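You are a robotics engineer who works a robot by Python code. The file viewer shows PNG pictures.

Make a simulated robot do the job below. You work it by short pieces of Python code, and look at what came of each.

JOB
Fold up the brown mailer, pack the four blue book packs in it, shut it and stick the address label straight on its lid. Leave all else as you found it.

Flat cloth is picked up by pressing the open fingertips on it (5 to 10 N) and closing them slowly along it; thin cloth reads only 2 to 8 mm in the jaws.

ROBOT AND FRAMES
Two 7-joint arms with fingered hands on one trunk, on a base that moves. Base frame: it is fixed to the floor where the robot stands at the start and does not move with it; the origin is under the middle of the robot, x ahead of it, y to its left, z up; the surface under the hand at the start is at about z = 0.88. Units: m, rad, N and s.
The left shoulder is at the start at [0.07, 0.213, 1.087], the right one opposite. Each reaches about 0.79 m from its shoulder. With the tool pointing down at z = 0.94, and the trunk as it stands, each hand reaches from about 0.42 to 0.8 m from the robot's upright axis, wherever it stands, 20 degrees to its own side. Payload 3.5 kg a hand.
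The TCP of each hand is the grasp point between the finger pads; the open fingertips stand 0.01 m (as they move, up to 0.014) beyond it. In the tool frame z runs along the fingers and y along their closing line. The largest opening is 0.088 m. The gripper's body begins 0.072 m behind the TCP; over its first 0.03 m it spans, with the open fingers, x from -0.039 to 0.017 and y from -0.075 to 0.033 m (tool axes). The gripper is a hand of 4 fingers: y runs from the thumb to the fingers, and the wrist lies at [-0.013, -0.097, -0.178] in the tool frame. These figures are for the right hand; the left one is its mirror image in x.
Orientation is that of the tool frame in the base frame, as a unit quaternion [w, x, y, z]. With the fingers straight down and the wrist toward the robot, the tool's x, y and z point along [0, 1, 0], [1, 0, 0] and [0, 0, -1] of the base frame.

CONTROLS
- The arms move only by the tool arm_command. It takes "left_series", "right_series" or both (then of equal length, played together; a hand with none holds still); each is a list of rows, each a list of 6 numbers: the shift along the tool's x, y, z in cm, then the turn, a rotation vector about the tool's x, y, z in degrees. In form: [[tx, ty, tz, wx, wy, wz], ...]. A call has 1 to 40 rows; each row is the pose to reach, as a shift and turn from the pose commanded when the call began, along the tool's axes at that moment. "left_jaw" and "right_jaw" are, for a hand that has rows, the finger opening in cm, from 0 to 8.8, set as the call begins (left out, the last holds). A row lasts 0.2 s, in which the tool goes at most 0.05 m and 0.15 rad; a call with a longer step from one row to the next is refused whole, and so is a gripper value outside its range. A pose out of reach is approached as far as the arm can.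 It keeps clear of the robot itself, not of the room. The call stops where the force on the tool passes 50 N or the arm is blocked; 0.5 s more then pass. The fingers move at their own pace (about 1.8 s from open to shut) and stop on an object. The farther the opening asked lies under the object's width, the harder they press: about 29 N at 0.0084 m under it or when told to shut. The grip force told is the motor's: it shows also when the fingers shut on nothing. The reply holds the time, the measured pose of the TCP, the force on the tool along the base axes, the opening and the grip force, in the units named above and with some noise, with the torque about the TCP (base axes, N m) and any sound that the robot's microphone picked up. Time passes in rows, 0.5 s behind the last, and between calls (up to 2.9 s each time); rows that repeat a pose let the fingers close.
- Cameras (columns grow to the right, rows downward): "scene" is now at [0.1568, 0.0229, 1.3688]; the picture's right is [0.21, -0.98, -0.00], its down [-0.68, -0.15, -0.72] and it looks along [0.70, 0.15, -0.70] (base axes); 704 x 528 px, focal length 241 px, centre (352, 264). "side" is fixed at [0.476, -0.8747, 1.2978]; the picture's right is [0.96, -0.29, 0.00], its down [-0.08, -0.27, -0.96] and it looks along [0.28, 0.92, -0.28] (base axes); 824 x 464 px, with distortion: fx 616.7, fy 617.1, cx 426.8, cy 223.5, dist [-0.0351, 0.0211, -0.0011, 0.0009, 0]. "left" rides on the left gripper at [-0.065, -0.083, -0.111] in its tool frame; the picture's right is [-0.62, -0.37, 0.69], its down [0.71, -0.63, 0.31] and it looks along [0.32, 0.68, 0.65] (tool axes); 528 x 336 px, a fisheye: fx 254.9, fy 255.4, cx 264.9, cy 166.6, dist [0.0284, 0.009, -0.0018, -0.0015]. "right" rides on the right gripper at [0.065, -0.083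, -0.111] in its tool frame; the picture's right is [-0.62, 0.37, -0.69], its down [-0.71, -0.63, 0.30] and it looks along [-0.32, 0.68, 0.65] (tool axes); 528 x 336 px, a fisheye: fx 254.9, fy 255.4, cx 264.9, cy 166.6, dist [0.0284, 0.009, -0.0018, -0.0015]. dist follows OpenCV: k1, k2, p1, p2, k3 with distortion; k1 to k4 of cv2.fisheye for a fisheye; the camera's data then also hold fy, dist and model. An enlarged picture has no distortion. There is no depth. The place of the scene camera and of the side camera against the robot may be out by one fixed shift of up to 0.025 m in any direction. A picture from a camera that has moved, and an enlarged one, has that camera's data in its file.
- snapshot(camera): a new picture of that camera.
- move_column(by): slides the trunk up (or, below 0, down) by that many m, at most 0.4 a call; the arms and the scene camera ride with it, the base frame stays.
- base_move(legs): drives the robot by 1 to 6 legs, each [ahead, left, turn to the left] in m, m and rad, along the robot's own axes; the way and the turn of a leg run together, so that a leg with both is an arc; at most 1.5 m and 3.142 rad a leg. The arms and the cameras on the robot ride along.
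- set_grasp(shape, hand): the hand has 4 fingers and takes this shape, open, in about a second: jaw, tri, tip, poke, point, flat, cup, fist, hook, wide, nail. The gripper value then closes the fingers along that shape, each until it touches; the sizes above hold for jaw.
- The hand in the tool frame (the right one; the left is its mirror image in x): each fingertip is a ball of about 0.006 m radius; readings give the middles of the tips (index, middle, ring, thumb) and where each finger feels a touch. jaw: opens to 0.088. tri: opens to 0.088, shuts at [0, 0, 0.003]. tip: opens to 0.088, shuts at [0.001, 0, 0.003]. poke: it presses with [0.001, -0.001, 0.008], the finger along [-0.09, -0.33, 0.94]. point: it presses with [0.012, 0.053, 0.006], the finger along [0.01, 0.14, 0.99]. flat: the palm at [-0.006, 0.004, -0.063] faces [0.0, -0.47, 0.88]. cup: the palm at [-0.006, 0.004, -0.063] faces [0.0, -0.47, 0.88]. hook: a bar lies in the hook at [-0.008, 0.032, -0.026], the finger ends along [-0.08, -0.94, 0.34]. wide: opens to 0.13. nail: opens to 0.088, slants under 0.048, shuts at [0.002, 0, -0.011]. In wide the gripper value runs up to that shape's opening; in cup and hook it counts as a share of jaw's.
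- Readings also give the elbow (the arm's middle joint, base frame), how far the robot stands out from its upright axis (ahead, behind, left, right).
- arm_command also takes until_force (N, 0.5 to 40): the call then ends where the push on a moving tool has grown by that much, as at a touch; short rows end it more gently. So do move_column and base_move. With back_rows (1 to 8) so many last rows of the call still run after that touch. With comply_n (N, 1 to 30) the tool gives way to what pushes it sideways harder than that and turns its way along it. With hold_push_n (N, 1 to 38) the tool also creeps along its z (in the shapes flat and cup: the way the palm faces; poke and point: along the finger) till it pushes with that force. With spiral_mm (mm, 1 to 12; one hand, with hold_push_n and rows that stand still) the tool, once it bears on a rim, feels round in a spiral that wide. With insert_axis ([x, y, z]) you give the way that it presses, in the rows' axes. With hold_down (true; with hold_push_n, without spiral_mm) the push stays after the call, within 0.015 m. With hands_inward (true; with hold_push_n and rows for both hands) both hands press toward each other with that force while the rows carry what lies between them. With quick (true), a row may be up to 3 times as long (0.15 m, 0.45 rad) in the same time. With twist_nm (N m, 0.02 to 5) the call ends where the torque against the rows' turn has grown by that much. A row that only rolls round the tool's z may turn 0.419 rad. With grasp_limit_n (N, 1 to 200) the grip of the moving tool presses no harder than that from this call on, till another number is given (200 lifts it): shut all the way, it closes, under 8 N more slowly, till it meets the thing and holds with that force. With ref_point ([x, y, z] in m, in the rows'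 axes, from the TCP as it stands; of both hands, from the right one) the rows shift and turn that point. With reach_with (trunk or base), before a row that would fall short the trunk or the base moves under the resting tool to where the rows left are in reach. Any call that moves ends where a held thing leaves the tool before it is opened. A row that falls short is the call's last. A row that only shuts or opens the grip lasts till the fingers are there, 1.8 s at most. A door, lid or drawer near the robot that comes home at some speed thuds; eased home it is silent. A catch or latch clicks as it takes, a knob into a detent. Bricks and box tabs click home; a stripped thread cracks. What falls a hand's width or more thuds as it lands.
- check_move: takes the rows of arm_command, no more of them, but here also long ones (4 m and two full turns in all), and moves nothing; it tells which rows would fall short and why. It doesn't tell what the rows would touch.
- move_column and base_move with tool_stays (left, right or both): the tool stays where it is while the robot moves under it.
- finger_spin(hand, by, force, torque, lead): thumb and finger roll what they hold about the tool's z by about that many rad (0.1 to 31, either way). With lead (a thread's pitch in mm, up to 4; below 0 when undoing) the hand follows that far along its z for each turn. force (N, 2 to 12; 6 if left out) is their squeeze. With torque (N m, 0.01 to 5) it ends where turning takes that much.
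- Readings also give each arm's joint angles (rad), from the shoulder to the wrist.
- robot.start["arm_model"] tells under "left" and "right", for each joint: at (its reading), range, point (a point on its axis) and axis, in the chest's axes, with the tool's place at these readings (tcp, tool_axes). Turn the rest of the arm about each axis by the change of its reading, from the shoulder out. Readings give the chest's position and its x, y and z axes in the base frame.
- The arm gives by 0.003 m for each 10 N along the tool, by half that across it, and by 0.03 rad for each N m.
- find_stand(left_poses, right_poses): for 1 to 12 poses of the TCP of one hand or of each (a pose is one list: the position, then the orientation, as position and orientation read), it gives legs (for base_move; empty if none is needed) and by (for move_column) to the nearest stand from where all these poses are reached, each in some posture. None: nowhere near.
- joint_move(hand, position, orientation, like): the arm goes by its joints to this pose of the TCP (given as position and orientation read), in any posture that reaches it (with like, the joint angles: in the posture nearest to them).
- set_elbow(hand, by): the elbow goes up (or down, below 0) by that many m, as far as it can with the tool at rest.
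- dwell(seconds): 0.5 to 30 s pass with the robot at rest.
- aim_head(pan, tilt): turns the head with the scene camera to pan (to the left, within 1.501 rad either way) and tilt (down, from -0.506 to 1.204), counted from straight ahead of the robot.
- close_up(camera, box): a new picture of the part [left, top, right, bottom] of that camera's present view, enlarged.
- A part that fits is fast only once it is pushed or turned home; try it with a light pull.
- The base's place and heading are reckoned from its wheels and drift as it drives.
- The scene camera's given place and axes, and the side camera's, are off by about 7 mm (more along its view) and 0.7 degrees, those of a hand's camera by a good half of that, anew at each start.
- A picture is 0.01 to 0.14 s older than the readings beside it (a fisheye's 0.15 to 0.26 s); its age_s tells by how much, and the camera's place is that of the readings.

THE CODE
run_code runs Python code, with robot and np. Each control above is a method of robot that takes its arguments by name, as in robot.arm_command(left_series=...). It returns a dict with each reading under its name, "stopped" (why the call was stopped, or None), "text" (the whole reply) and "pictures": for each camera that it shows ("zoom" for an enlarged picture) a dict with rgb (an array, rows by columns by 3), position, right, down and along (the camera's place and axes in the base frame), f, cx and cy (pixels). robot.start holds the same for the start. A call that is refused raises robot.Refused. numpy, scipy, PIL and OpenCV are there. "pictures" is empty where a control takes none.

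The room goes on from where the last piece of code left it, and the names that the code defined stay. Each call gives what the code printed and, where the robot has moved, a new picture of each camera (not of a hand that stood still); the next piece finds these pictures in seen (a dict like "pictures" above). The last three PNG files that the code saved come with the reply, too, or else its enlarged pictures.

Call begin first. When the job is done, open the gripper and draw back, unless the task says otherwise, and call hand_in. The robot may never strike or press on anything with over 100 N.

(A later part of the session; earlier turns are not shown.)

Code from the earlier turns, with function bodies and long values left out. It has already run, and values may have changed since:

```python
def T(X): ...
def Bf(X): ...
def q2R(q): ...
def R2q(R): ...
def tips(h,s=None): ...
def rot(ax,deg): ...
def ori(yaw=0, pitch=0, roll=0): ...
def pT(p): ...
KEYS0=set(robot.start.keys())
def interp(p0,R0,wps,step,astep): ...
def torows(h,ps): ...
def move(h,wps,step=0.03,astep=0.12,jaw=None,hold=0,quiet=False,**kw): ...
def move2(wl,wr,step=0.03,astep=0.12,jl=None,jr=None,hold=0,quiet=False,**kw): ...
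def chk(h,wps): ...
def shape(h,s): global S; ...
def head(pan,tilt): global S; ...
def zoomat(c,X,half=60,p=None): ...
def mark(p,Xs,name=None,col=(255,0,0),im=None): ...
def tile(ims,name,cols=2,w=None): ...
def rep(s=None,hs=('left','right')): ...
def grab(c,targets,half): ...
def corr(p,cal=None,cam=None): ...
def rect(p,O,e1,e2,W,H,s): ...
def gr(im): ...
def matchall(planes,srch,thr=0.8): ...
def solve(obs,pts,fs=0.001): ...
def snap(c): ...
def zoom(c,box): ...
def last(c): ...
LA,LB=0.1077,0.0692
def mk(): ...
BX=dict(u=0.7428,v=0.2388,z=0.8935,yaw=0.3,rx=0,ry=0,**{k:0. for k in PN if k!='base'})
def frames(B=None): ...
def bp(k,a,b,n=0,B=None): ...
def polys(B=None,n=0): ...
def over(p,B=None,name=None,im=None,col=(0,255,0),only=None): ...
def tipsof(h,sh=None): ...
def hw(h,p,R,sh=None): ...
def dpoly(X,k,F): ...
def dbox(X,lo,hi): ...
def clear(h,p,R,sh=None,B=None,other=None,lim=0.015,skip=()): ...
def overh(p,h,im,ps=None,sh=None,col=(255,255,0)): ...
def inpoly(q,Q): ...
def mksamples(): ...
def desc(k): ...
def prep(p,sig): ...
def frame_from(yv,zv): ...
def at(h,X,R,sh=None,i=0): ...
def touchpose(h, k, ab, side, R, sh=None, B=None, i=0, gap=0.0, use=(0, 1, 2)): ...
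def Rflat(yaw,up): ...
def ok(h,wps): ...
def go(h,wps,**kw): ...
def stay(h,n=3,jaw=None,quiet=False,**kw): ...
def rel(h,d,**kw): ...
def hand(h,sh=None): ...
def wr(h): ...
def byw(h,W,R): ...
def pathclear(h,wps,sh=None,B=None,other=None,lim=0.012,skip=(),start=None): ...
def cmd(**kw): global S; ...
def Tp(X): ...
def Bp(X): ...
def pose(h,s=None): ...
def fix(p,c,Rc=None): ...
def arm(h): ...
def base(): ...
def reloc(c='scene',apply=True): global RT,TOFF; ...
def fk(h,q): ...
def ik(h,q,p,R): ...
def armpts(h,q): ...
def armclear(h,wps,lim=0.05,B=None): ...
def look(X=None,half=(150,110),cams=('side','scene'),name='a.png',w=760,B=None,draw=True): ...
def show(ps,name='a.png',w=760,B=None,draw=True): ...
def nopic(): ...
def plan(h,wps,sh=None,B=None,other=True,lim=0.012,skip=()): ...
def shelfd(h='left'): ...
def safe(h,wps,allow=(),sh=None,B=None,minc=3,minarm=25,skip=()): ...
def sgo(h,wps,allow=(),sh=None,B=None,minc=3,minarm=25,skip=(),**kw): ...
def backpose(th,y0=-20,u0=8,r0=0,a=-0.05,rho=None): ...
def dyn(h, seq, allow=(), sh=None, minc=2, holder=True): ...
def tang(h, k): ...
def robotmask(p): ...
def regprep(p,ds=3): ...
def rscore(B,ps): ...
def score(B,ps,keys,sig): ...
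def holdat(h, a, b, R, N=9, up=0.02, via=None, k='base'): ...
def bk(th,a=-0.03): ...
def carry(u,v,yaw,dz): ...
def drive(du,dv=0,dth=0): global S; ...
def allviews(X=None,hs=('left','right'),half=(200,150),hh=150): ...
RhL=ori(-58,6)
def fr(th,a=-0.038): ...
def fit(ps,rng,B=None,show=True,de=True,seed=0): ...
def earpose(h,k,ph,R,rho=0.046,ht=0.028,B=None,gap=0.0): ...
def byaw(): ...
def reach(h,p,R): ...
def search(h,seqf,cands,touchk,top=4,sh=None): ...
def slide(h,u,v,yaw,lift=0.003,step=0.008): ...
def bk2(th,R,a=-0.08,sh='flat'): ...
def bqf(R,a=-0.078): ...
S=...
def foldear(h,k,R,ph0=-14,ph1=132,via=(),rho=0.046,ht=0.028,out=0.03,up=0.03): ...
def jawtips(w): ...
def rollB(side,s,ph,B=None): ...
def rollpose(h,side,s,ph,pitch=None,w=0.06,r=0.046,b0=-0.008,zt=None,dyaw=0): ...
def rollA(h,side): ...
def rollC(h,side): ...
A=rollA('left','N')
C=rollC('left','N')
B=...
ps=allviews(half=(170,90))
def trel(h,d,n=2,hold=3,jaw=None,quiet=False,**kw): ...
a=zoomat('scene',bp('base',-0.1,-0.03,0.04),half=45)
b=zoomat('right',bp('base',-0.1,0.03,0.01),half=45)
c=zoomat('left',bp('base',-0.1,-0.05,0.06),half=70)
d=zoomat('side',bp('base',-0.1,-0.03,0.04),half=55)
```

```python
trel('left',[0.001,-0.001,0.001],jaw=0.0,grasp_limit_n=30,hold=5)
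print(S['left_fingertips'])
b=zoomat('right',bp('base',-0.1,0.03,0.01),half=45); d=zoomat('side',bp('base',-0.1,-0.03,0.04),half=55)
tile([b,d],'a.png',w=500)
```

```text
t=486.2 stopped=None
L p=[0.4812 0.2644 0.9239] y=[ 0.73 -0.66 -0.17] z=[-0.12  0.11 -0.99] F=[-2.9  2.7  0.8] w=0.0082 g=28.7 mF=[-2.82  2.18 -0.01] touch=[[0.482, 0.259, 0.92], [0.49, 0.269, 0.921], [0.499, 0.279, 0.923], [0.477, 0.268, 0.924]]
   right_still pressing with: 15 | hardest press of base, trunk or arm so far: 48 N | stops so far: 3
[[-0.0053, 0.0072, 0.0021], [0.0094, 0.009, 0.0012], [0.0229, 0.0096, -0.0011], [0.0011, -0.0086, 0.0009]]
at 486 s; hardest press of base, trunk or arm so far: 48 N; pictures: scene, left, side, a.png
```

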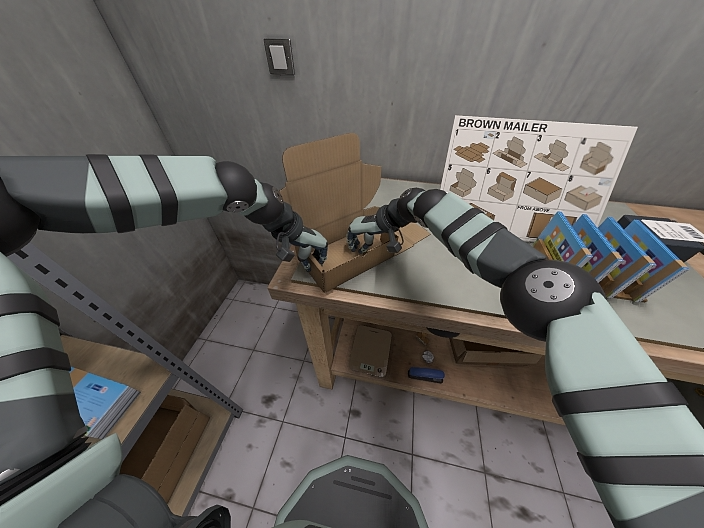

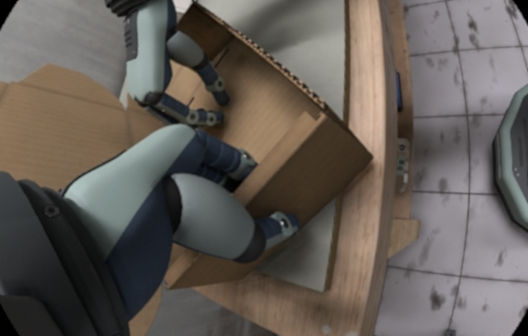

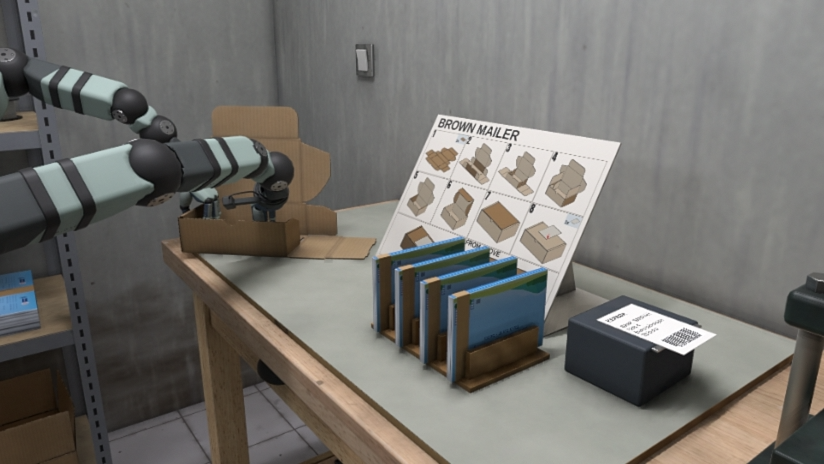

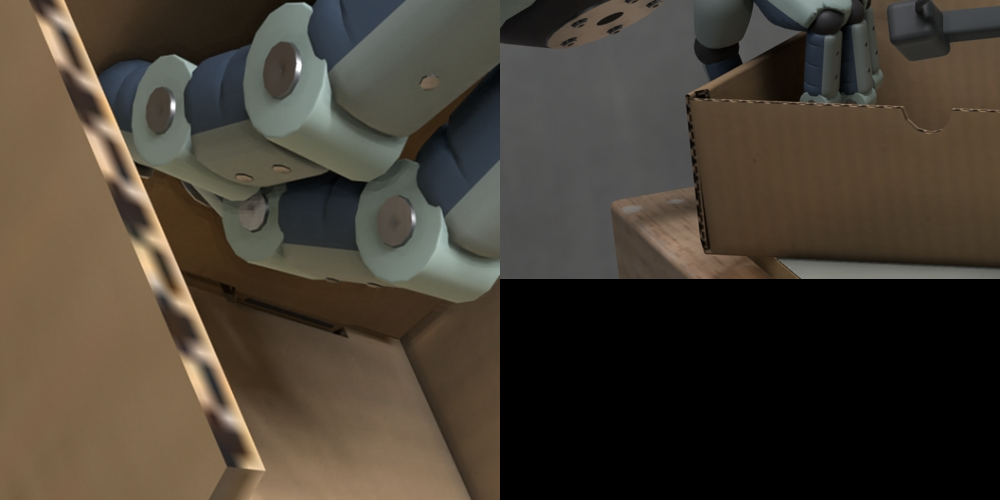

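```python
trel('left',[0.001,-0.001,-0.002]); trel('left',[0,0,-0.002])
print([k for k in S if k not in KEYS0])
b=zoomat('right',bp('base',-0.1,0.03,0.01),half=35); d=zoomat('side',bp('base',-0.1,-0.03,0.04),half=55)
tile([b,d],'a.png',w=500)
```

```text
t=487.4 stopped=None
L p=[0.4815 0.2642 0.9236] y=[ 0.73 -0.66 -0.16] z=[-0.12  0.11 -0.99] F=[-4.8  3.9  2.4] w=0.0078 g=28.9 mF=[-4.9   3.66  3.68] touch=[[0.481, 0.258, 0.921], [0.491, 0.268, 0.921], [0.5, 0.278, 0.924], [0.477, 0.268, 0.923]]
   right_still pressing with: 15 | hardest press of base, trunk or arm so far: 48 N | stops so far: 3
t=488.6 stopped=None
L p=[0.4815 0.264  0.9234] y=[ 0.73 -0.66 -0.17] z=[-0.12  0.11 -0.99] F=[-3.6  5.1  5.9] w=0.0078 g=29.2 mF=[-3.89  4.29  5.12] touch=[[0.481, 0.258, 0.921], [0.491, 0.268, 0.921], [0.5, 0.278, 0.925], [0.477, 0.269, 0.923]]
   right_still pressing with: 15 | hardest press of base, trunk or arm so far: 48 N | stops so far: 3
['left_mean force', 'left_touch', 'right_mean force', 'right_still pressing with', 'right_touch', "left joints allow a turn about the tool's z of", 'hardest press of base, trunk or arm so far', 'stops so far']
at 489 s; hardest press of base, trunk or arm so far: 48 N; pictures: scene, side, a.png
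```

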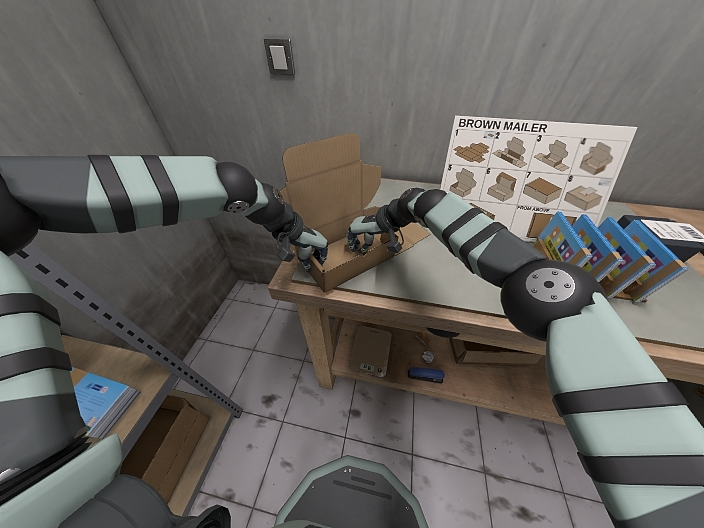

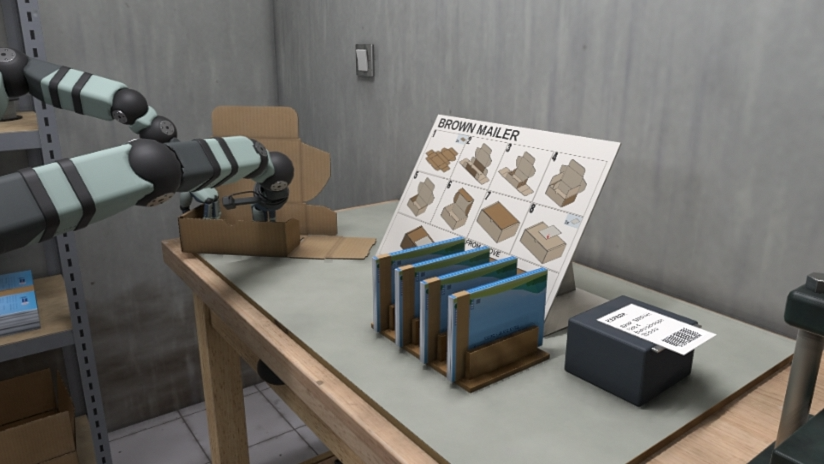

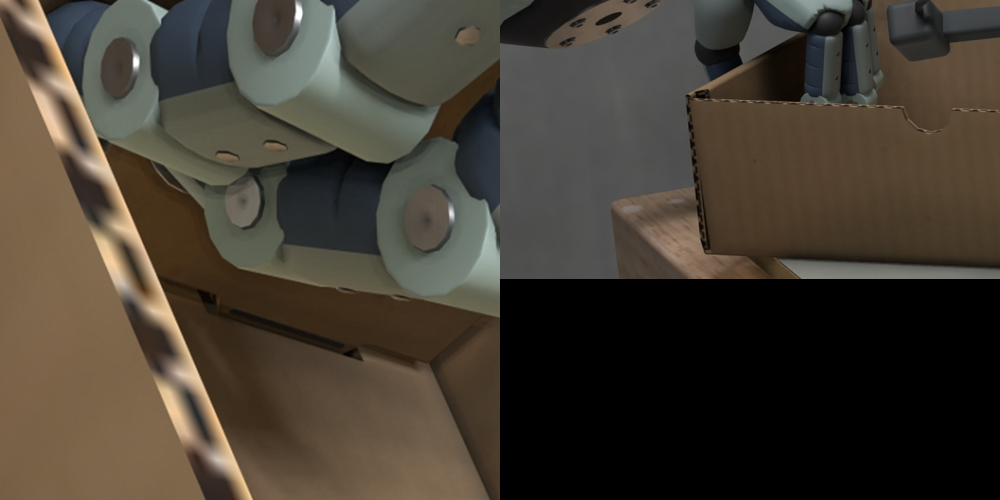

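```python
trel('left',[0.002,-0.002,0.001],quiet=True)
def turn(h,rv,n=3,hold=3,d=(0,0,0),quiet=False,jaw=None,**kw):
    R=pose(h)[1]; v=R.T@np.array(d,float)*100
    rows=[[*(float(x) for x in v*(i+1)/n),*(float(x)*(i+1)/n for x in rv)] for i in range(n)]; rows+=[rows[-1]]*hold
    k=dict(kw); k[h+'_series']=rows
    if jaw is not None: k[h+'_jaw']=jaw*100
    cmd(**k)
    if not quiet: rep(hs=(h,))
p,R=pose('left'); R2=R@rot([1,0,0],14); print(R2[:,1].round(2),clear('left',p,R2,None,rollB('N',90,180),('right',*pose('right'),None),lim=0.004))
assert R2[2,1]<R[2,1]
turn('left',[7,0,0]); turn('left',[7,0,0])
b=zoomat('right',bp('base',-0.1,0.03,0.01),half=35); d=zoomat('side',bp('base',-0.1,-0.03,0.04),half=55)
tile([b,d],'a.png',w=500)
```

```text
[ 0.68 -0.61 -0.4 ] [(-8, 'sN', 'thumb'), (-7, 'eFN', 'thumb'), (-6, 'pN', 'thumb'), (-6, 'sN', 'tip3'), (-5, 'iN', 'thumb'), (-5, 'iN', 'tip0'), (-4, 'eFN', 'tip3'), (49, 'other:f0', 'f1')]
t=491.8 stopped=None
L p=[0.4845 0.2634 0.9231] y=[ 0.71 -0.64 -0.28] z=[-0.21  0.19 -0.96] F=[-7.   6.7  5.1] w=0.0067 g=28.8 mF=[-6.58  7.6   4.72] touch=[[0.48, 0.256, 0.919], [0.493, 0.271, 0.919], [0.501, 0.279, 0.924], [0.477, 0.267, 0.926]]
   right_still pressing with: 15 | hardest press of base, trunk or arm so far: 48 N | stops so far: 3
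t=493.5 stopped=None
L p=[0.4847 0.2624 0.9225] y=[ 0.68 -0.63 -0.38] z=[-0.28  0.25 -0.93] F=[-7.3  5.3  0.9] w=0.0094 g=28.7 mF=[-6.76  4.75  1.35] touch=[[0.485, 0.259, 0.918], [0.496, 0.27, 0.914], [0.503, 0.278, 0.92], [0.48, 0.266, 0.948]]
   right_still pressing with: 15 | hardest press of base, trunk or arm so far: 48 N | stops so far: 3
at 493 s; hardest press of base, trunk or arm so far: 48 N; pictures: scene, left, side, a.png
```

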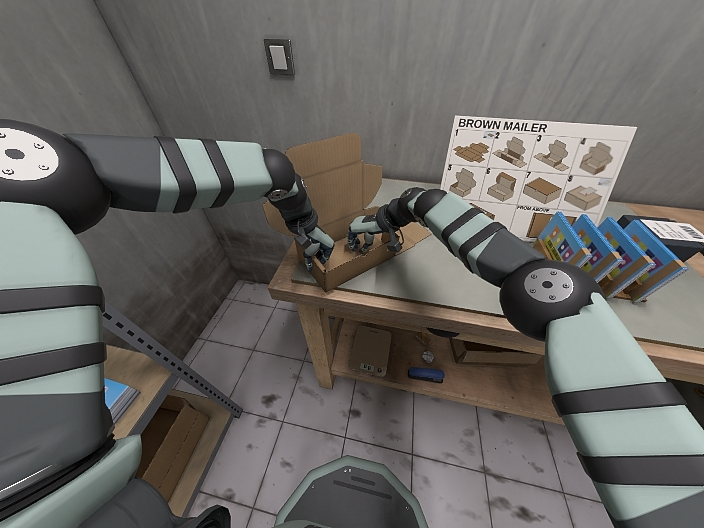

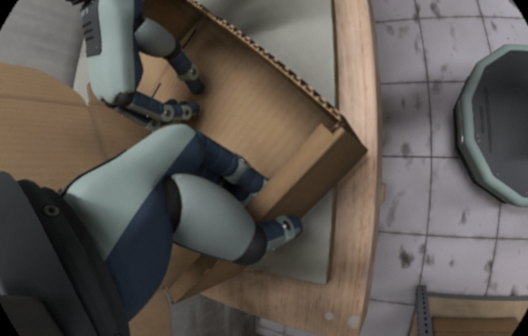

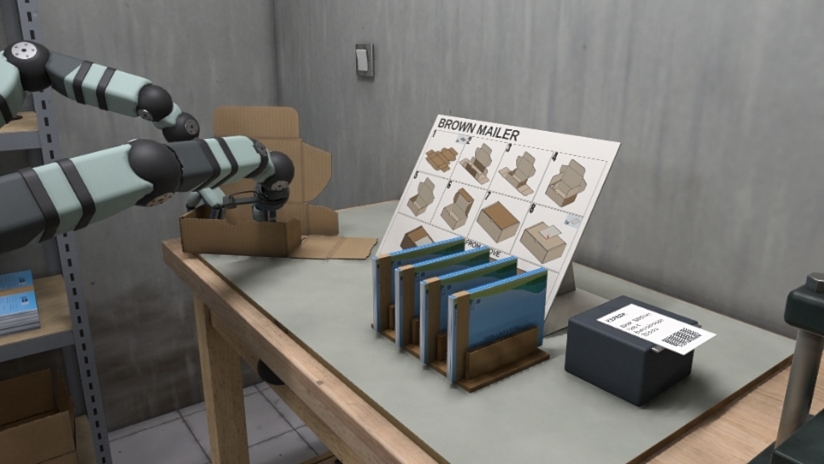

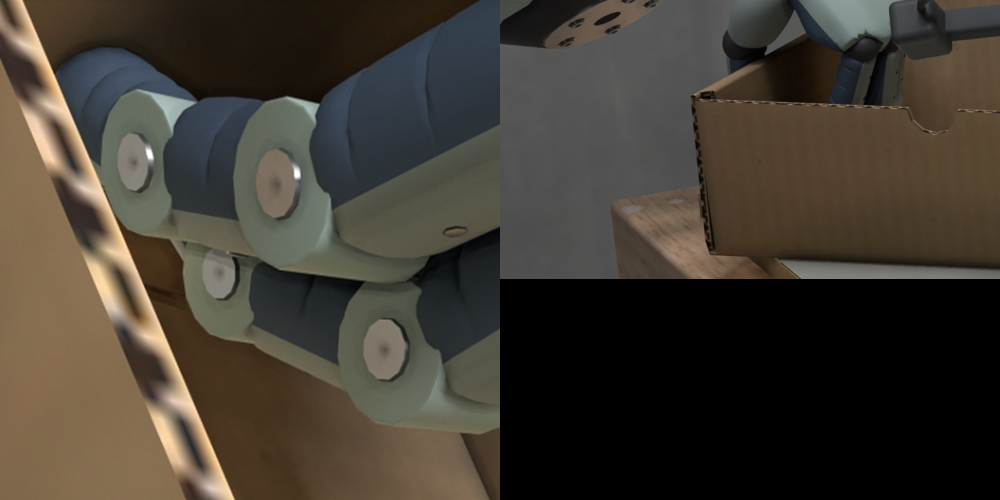

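```python
turn('left',[-16,0,0],n=5,d=(-0.001,0.001,0))
for i in range(5):
    F=T(S['left_mean force']); trel('left',[F[0]*0.00015,F[1]*0.00015,-0.002])
    if T(S['left_mean force'])[2]>23 or 'lick' in S['text']: break
b=zoomat('right',bp('base',-0.1,0.03,0.01),half=35); d=zoomat('side',bp('base',-0.1,-0.03,0.04),half=55)
tile([b,d],'a.png',w=500)
```

```text
t=495.6 stopped=None
L p=[0.4834 0.2617 0.9231] y=[ 0.74 -0.66 -0.13] z=[-0.1   0.09 -0.99] F=[-5.5  1.5  4.2] w=0.0088 g=29.5 mF=[-3.81  2.59  3.54] touch=[[0.483, 0.256, 0.92], [0.492, 0.267, 0.921], [0.502, 0.275, 0.923], [0.479, 0.267, 0.923]]
   right_still pressing with: 15 | hardest press of base, trunk or arm so far: 48 N | stops so far: 3
t=497.1 stopped=None
L p=[0.4834 0.2615 0.923 ] y=[ 0.74 -0.66 -0.13] z=[-0.1   0.09 -0.99] F=[-4.4  1.6  6.1] w=0.0078 g=29.1 mF=[-4.08  1.99  6.5 ] touch=[[0.485, 0.256, 0.92], [0.493, 0.266, 0.92], [0.502, 0.275, 0.924], [0.479, 0.267, 0.923]]
   right_still pressing with: 15 | hardest press of base, trunk or arm so far: 48 N | stops so far: 3
t=498.6 stopped=None
L p=[0.4833 0.2616 0.9227] y=[ 0.73 -0.67 -0.13] z=[-0.09  0.09 -0.99] F=[-3.2  2.5 10.3] w=0.0078 g=28.4 mF=[-4.44  1.63  9.89] touch=[[0.483, 0.256, 0.92], [0.493, 0.267, 0.92], [0.502, 0.275, 0.924], [0.48, 0.266, 0.924]]
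   right_still pressing with: 15 | hardest press of base, trunk or arm so far: 48 N | stops so far: 3
t=499.7 stopped=None
L p=[0.4828 0.2627 0.9228] y=[ 0.73 -0.67 -0.12] z=[-0.09  0.09 -0.99] F=[ 0.6  2.3 11.3] w=0.0078 g=29.2 mF=[ 0.    2.37 11.55] touch=[[0.483, 0.257, 0.919], [0.493, 0.268, 0.92], [0.501, 0.276, 0.924], [0.48, 0.267, 0.923]]
   right_still pressing with: 15 | hardest press of base, trunk or arm so far: 48 N | stops so far: 3
t=500.9 stopped=None
L p=[0.483  0.2626 0.9223] y=[ 0.73 -0.67 -0.12] z=[-0.09  0.09 -0.99] F=[-1.3  2.4 14.3] w=0.0084 g=29.0 mF=[-1.36  2.03 15.93] touch=[[0.484, 0.258, 0.92], [0.492, 0.267, 0.92], [0.501, 0.276, 0.925], [0.478, 0.267, 0.922]]
   right_still pressing with: 15 | heard: click, click | hardest press of base, trunk or arm so far: 48 N | stops so far: 3
at 501 s; hardest press of base, trunk or arm so far: 48 N; pictures: scene, left, side, a.png
```

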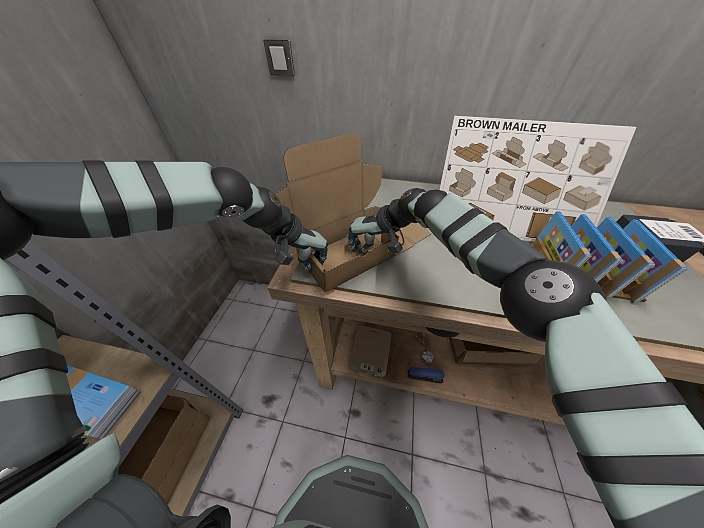

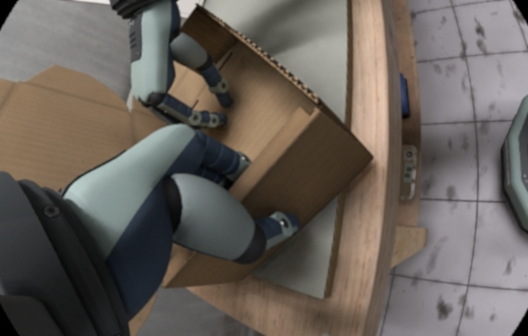

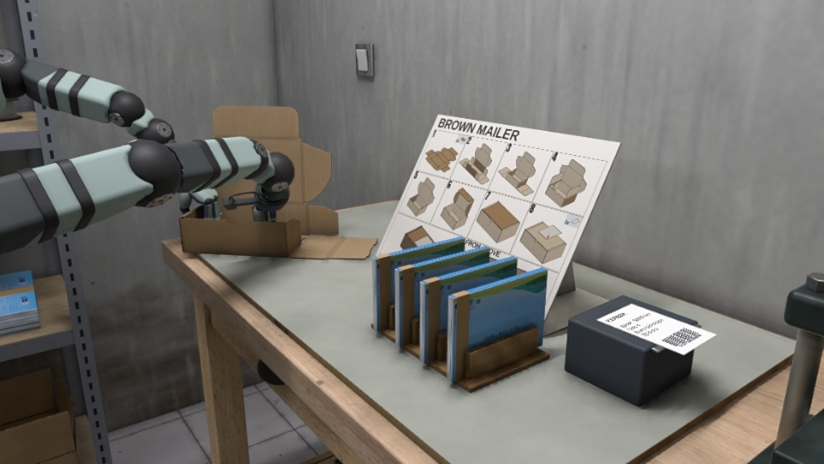

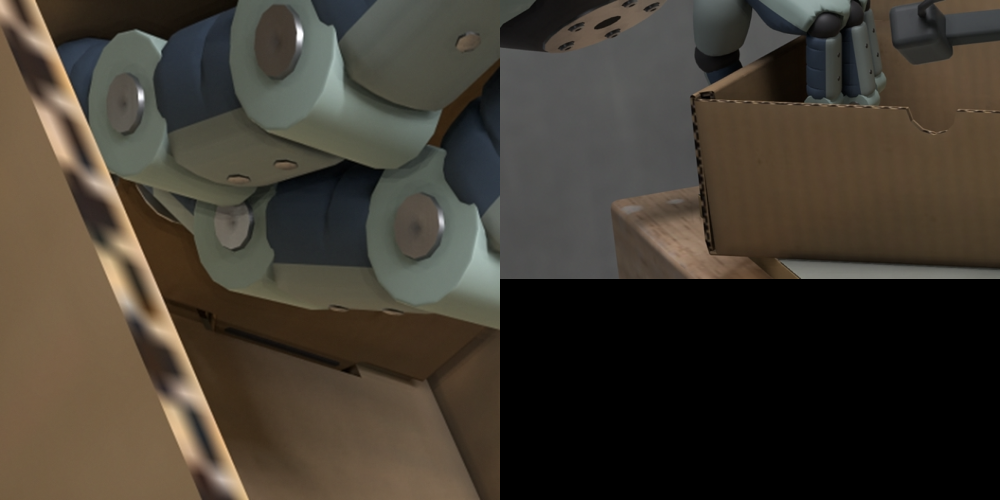

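```python
trel('left',[0,0,-0.003]); trel('left',[0,0,0.011],n=3,hold=1)
stay('left',4,jaw=0.03)
p,R=pose('left'); move('left',(p+[0,0,0.07],R),step=0.015,quiet=True)
BX.update(sN=90,pN=88,iN=92)
ps=allviews(half=(170,110)); fit(ps,dict(u=0.01,v=0.01,yaw=3),de=False); fit(ps,dict(front=6,back=6,lid=8,sN=6),de=False)
b=zoomat('right',bp('base',-0.1,0.03,0.01),half=50); tile([over(ps[1]),b],'a.png',w=560)
```

```text
t=502.4 stopped=None
L p=[0.4844 0.2611 0.9221] y=[ 0.73 -0.67 -0.12] z=[-0.09  0.09 -0.99] F=[-2.9  3.3 19.6] w=0.0085 g=28.9 mF=[-2.85  2.51 19.09] touch=[[0.485, 0.256, 0.919], [0.493, 0.265, 0.919], [0.503, 0.275, 0.924], [0.48, 0.265, 0.922]]
   right_still pressing with: 15 | hardest press of base, trunk or arm so far: 48 N | stops so far: 3
t=503.6 stopped=None
L p=[0.4827 0.2628 0.9222] y=[ 0.74 -0.67 -0.13] z=[-0.1   0.09 -0.99] F=[-0.5  0.5  1.1] w=0.0079 g=28.9 touch=[[0.484, 0.258, 0.918], [0.492, 0.265, 0.919], [0.501, 0.276, 0.922], [0.479, 0.266, 0.922]]
   right_still pressing with: 15 | hardest press of base, trunk or arm so far: 48 N | stops so far: 3
t=505.9 stopped=None
L p=[0.4827 0.2625 0.9225] y=[ 0.74 -0.66 -0.13] z=[-0.1   0.09 -0.99] F=[-0.3  0.  -0.3] w=0.0288 g=0.1 mF=[0.3  0.12 0.39]
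   right_still pressing with: 15 | heard: click, click, click, click | hardest press of base, trunk or arm so far: 48 N | stops so far: 3
{'u': 0.5647, 'v': 0.1978, 'yaw': -43.4} [792.]
{'front': 89.2, 'back': 86.5, 'lid': -0.9, 'sN': 89.9} [565.]
at 508 s; hardest press of base, trunk or arm so far: 48 N; pictures: scene, left, side, a.png
```

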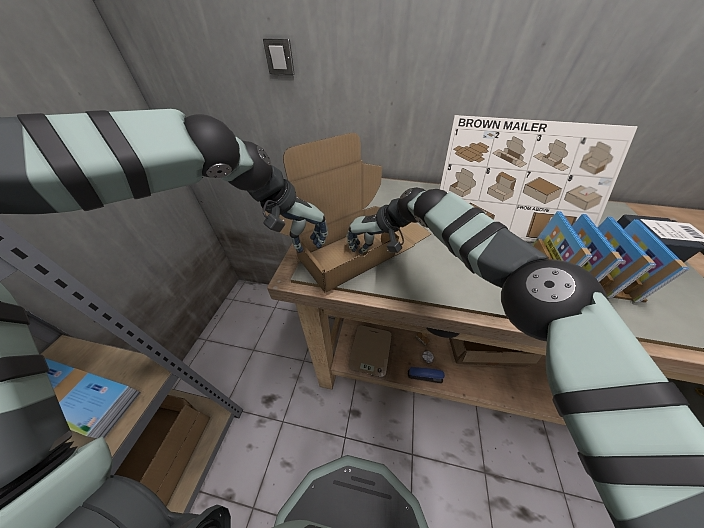

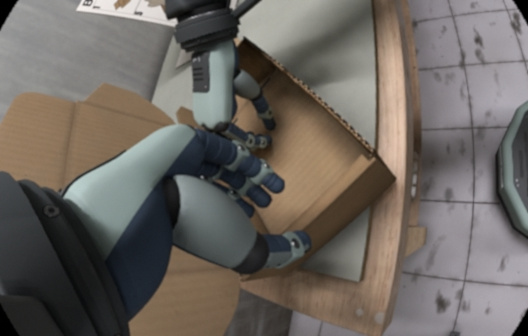

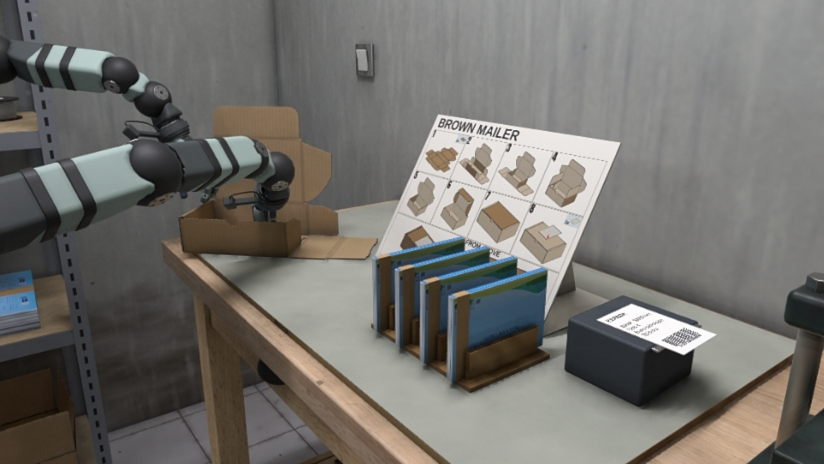

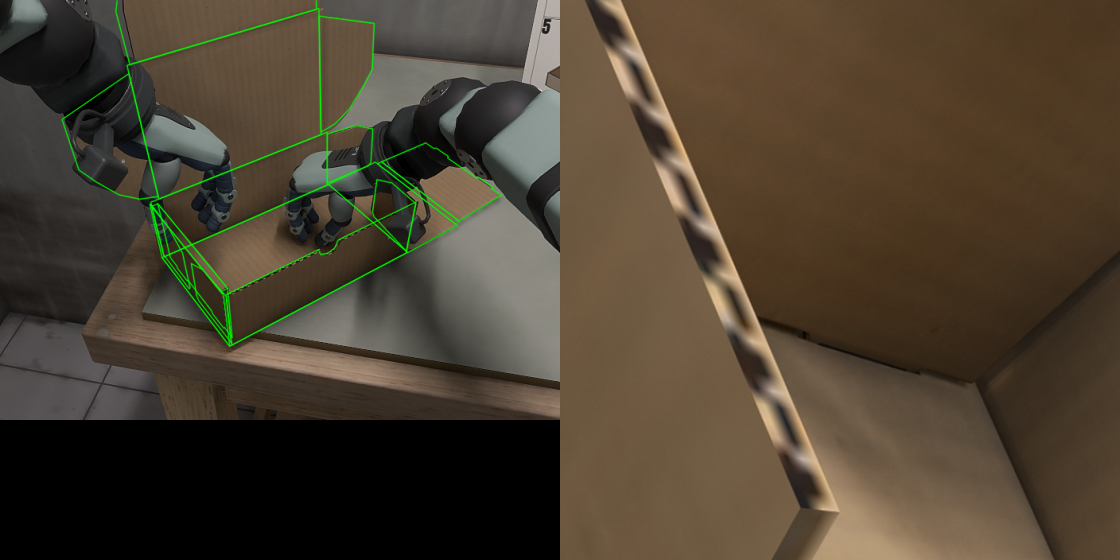

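```python
def spinepress(h,side,N=22,pitch=0,b0=-0.008):
    sg=1 if side=='P' else -1; R=ori(byaw()+90*sg,pitch)
    X=bp('base',sg*(LA-0.0045),b0,0.0735); p=X-R@np.array([0,0,0.010])
    sgo(h,[(p+[0,0,0.02],R)],jaw=0.0,hold=4,quiet=True); sgo(h,[(p+[0,0,0.004],R)],minc=-3,quiet=True)
    stay(h,14,hold_push_n=N); print(tips(h))
    trel(h,[0,0,0.03],n=4,hold=0)
spinepress('left','N')
b=zoomat('right',bp('base',-0.1,0.035,0.005),half=25); d=zoomat('side',bp('base',-0.1,-0.06,0.05),half=45); tile([b,d],'a.png',w=500)
```

```text
plan left {'pN': (3, 'tip0', 1), 'iN': (4, 'tip0', 1), 'sN': (5, 'tip3', 1)} {}
t=513.4 stopped=None
L p=[0.485  0.2614 0.9744] y=[ 0.72 -0.69  0.02] z=[ 0.01 -0.01 -1.  ] F=[ 0.1  2.2 22.1] w=0.0000 g=28.9 mF=[-0.57  1.4  18.15]
   right_still pressing with: 15 | hardest press of base, trunk or arm so far: 48 N | stops so far: 3
[[0.4795 0.2595 0.9723]
 [0.4922 0.2679 0.9727]
 [0.5019 0.2764 0.9745]
 [0.4864 0.2616 0.9747]]
t=514.7 stopped=None
L p=[0.4831 0.2655 0.9909] y=[ 0.73 -0.69  0.  ] z=[ 0. -0. -1.] F=[0.2 0.5 1.3] w=0.0000 g=29.1
   right_still pressing with: 15 | hardest press of base, trunk or arm so far: 48 N | stops so far: 3
at 515 s; hardest press of base, trunk or arm so far: 48 N; pictures: scene, left, side, a.png
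```

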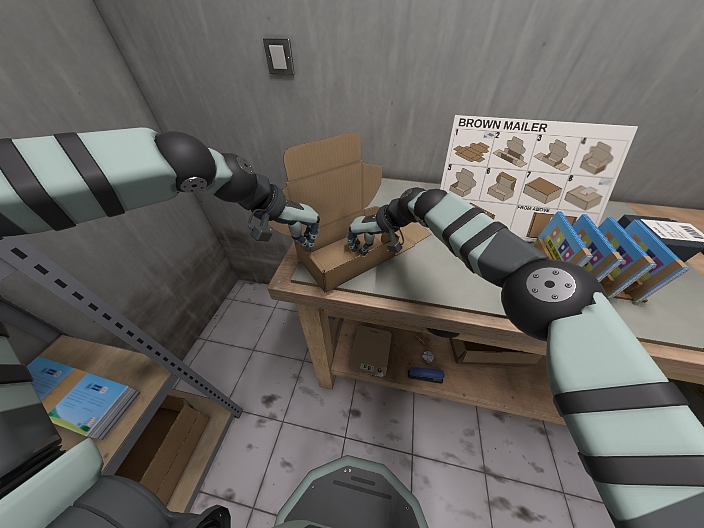

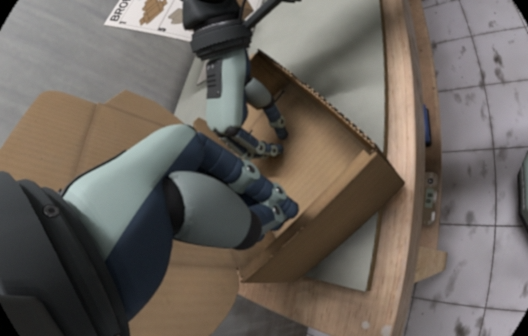

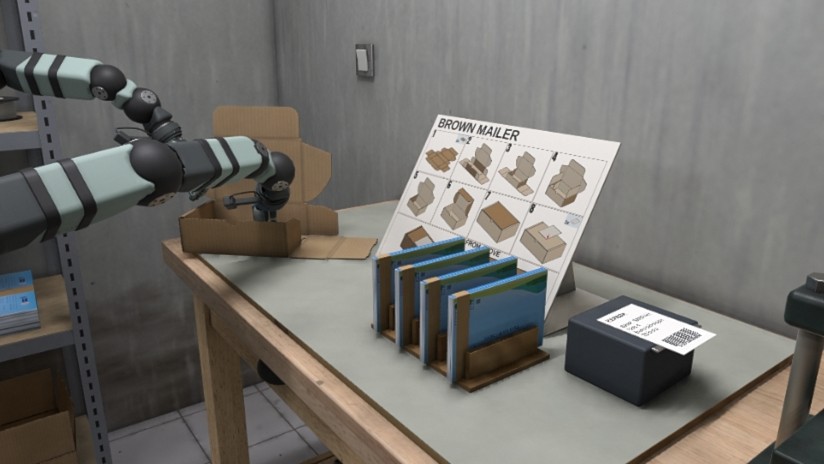

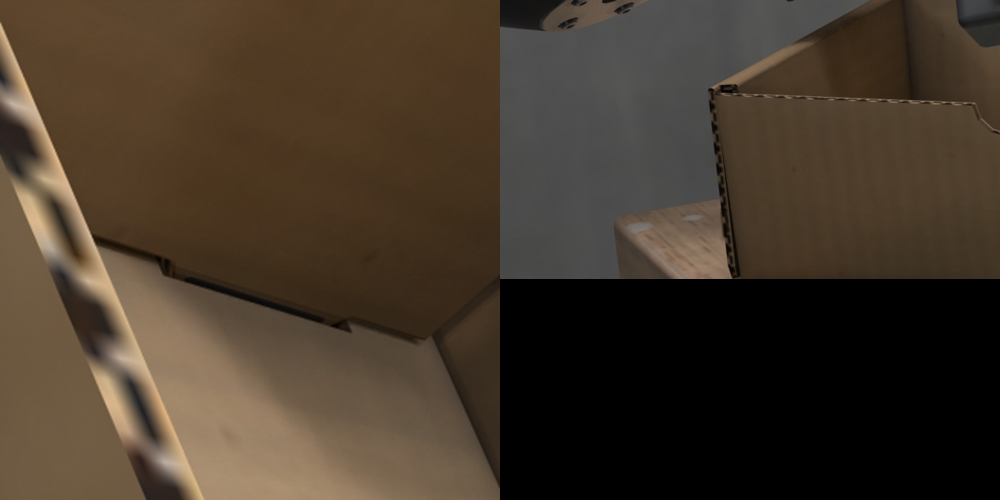

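```python
sgo('left',[([0.46,0.38,1.08],ori(-35,10))],jaw=0.006,quiet=True); print(shelfd())
p,R=pose('right'); Rg=ori(byaw(),0,22); G=bp('front',0.04,-LB-0.046)
sgo('right',[(p+[0,0,0.03],R),(p+[-0.01,-0.01,0.085],R),(G-Rg[:,2]*0.065,Rg)],allow=('base','mat'),quiet=True)
stay('right',3,jaw=0.035,quiet=True); sgo('right',[(G,Rg)],step=0.015,quiet=True)
stay('right',6,jaw=0.0,grasp_limit_n=20)
ps=look(name=None); fit(ps,dict(u=0.01,v=0.01,yaw=8),de=False)
slide('right',0.565,0.17,-100,lift=0.002)
ps=look(half=(200,150),name=None); fit(ps,dict(u=0.02,v=0.02,yaw=15)); show(ps,w=560)
```

```text
plan left {'wN': (5, 'f2', 10)} {}
0.088
 plan right {'base': (8, 'tip3', 0), 'mat': (11, 'tip3', 0)} {}
 plan right {'front': (11, 'tip3', 1)} {}
t=524.7 stopped=None
R p=[0.5432 0.1189 0.9399] y=[ 0.68  0.73 -0.  ] z=[-0.27  0.26 -0.93] F=[-0.5  1.3 -0.2] w=0.0000 g=20.1 mF=[-0.16  0.04  0.13] touch=[[0.542, 0.122, 0.938], [0.549, 0.115, 0.933], [0.558, 0.106, 0.93], [0.542, 0.118, 0.937]]
   hardest press of base, trunk or arm so far: 48 N | stops so far: 3
{'u': 0.5719, 'v': 0.1939, 'yaw': -49.2} [1060.]
t=528.6 stopped=None
R p=[0.4879 0.1437 0.9391] y=[ 1.   -0.08  0.  ] z=[ 0.03  0.37 -0.93] F=[-0.1  0.  -0.6] w=0.0000 g=20.4 touch=[[0.491, 0.15, 0.938], [0.489, 0.137, 0.932], [0.488, 0.123, 0.93], [0.487, 0.146, 0.937]]
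   hardest press of base, trunk or arm so far: 48 N | stops so far: 3
{'u': 0.5653, 'v': 0.1723, 'yaw': -100.0} [959. 958.]
at 529 s; hardest press of base, trunk or arm so far: 48 N; pictures: scene, right, left, side, a.png
```

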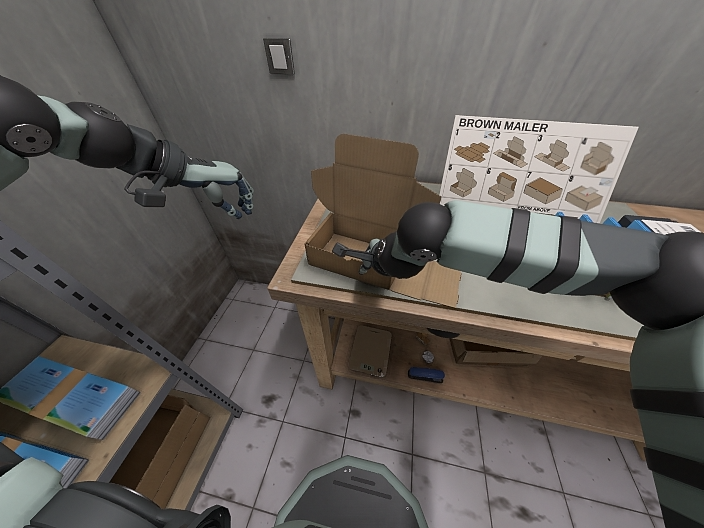

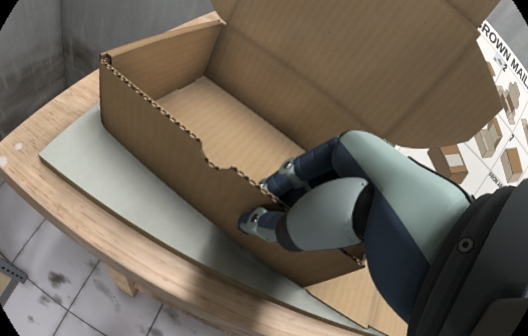

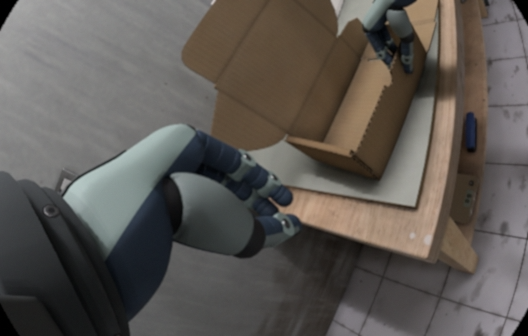

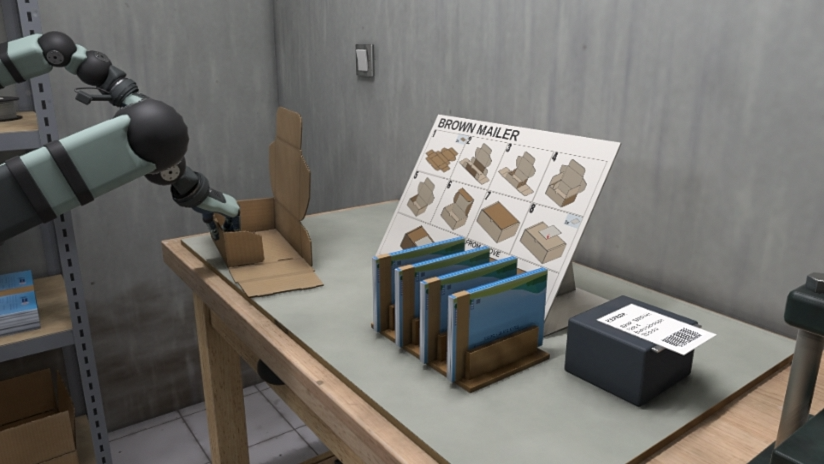

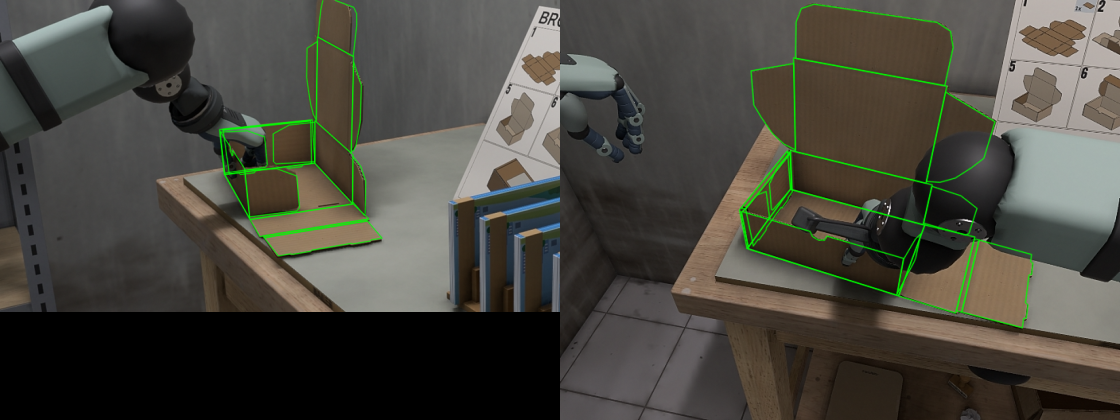

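```python
slide('right',0.565,0.0,-141,lift=0.002)
stay('right',4,jaw=0.035,quiet=True); p,R=pose('right')
sgo('right',[(p-R[:,2]*0.06,R),([0.45,-0.06,1.05],ori(-15,5,20)),([0.42,-0.24,1.03],ori(25,15,20))],allow=('front',),quiet=True)
shape('right','point'); head(-0.12,0.8)
sgo('left',[([0.46,0.17,1.08],ori(-55,5))],quiet=True,B={**BX,'yaw':-141})
ps=allviews(); fit(ps,dict(u=0.015,v=0.015,yaw=8)); fit(ps,dict(front=6,back=6,lid=8,tuck=8),de=False); fit(ps,dict(eFP=15,eBP=15,wP=15,sP=4),de=False); show(ps[1:],w=500)
RhL=ori(byaw()-30,8)
holdat('left',-0.04,-0.008,RhL,N=12,up=0,via=[([0.56,0.06,1.03],RhL)])
c=search('right',lambda R:[earpose('right','eBP',ph,R) for ph in(-12,0,45,90,130)],[(byaw()+y,p,r) for y in(80,60) for p in(15,28) for r in(28,10)],('eBP',),top=3); print(c)
```

```text
t=532.4 stopped=None
R p=[0.4896 0.032  0.9389] y=[ 0.7  -0.71  0.  ] z=[ 0.27  0.26 -0.93] F=[-0.4 -0.2  2.7] w=0.0000 g=20.0 touch=[[0.496, 0.034, 0.938], [0.485, 0.025, 0.931], [0.475, 0.018, 0.93], [0.489, 0.033, 0.937]]
   hardest press of base, trunk or arm so far: 48 N | stops so far: 3
 plan right {'wP': (-2, 'f2', 21)} {}
Traceback (most recent call last):
  File "code90", line 4, in <module>
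    sgo('right',[(p-R[:,2]*0.06,R),([0.45,-0.06,1.05],ori(-15,5,20)),([0.42,-0.24,1.03],ori(25,15,20))],allow=('front',),quiet=True)
    ~~~^^^^^^^^^^^^^^^^^^^^^^^^^^^^^^^^^^^^^^^^^^^^^^^^^^^^^^^^^^^^^^^^^^^^^^^^^^^^^^^^^^^^^^^^^^^^^^^^^^^^^^^^^^^^^^^^^^^^^^^^^^^^^
  File "code31", line 13, in sgo
    def sgo(h,wps,allow=(),sh=None,B=None,minc=3,minarm=25,skip=(),**kw): return move(h,safe(h,wps,allow,sh,B,minc,minarm,skip),**kw)
                                                                                        ~~~~^^^^^^^^^^^^^^^^^^^^^^^^^^^^^^^^^^^
  File "code31", line 11, in safe
    if not g or bad or bada: raise RuntimeError('unsafe %s %s %s'%(g,bad,bada))
                             ^^^^^^^^^^^^^^^^^^^^^^^^^^^^^^^^^^^^^^^^^^^^^^^^^^
RuntimeError: unsafe True {'wP': (-2, 'f2', 21)} {}
at 535 s; hardest press of base, trunk or arm so far: 48 N; pictures: scene, right, side
```

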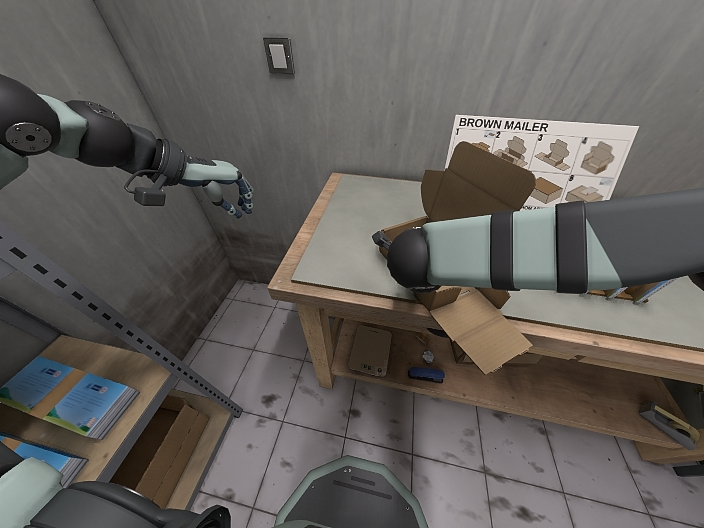

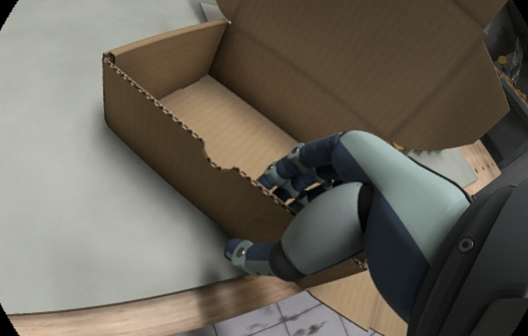

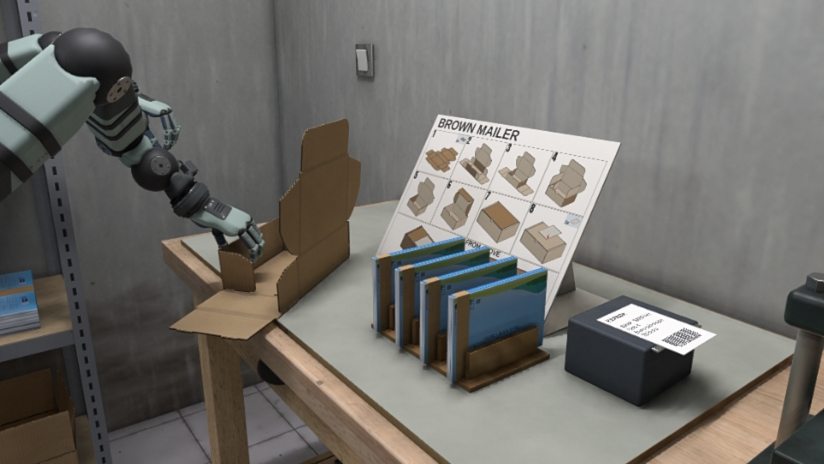

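```python
p,R=pose('right')
sgo('right',[(p-R[:,2]*0.06,R),([0.42,-0.05,1.03],ori(-15,10,20)),([0.39,-0.14,1.02],ori(10,15,15)),([0.39,-0.26,1.0],ori(25,20,20))],allow=('front',),quiet=True)
shape('right','point'); head(-0.12,0.8)
sgo('left',[([0.46,0.17,1.08],ori(-55,5))],quiet=True)
ps=allviews(); fit(ps,dict(u=0.015,v=0.015,yaw=8)); fit(ps,dict(front=6,back=6,lid=8,tuck=8),de=False); fit(ps,dict(eFP=15,eBP=15,wP=15,sP=4),de=False); show(ps[1:3],w=500)
RhL=ori(byaw()-30,8)
holdat('left',-0.04,-0.008,RhL,N=12,up=0,via=[([0.56,0.06,1.03],RhL)])
c=search('right',lambda R:[earpose('right','eBP',ph,R) for ph in(-12,0,45,90,130)],[(byaw()+y,p,r) for y in(80,60) for p in(15,28) for r in(28,10)],('eBP',),top=3); print(c)
```

```text
{'u': 0.5635, 'v': -0.0007, 'yaw': -142.1} [1179. 1180.]
{'front': 89.2, 'back': 86.6, 'lid': 1.0, 'tuck': -3.5} [664.]
{'eFP': 86.4, 'eBP': 1.8, 'wP': 3.8, 'sP': 1.5} [414.]
 plan left {'base': (5, 'tip3', 30), 'mat': (7, 'tip3', 30)} {}
t=550.0 stopped=None
L p=[0.5955 0.0203 0.9065] y=[ 0.14 -0.98  0.14] z=[ 0.03 -0.14 -0.99] F=[ 0.4  2.1 12.5] w=0.0052 g=0.1 mF=[-0.4   2.11  9.39] touch=[None, None, None, [0.591, 0.03, 0.895]]
   left_still pressing with: 12 | hardest press of base, trunk or arm so far: 48 N | stops so far: 3
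[(10, (27.941366231023522, 28, 28), ('eBP', 'f0'), 0.43), (10, (7.9413662310235225, 15, 28), ('eBP', 'f0'), 0.28), (8, (27.941366231023522, 28, 10), ('eBP', 'f0'), 0.33)]
at 550 s; hardest press of base, trunk or arm so far: 48 N; pictures: scene, right, left, side, a.png
```

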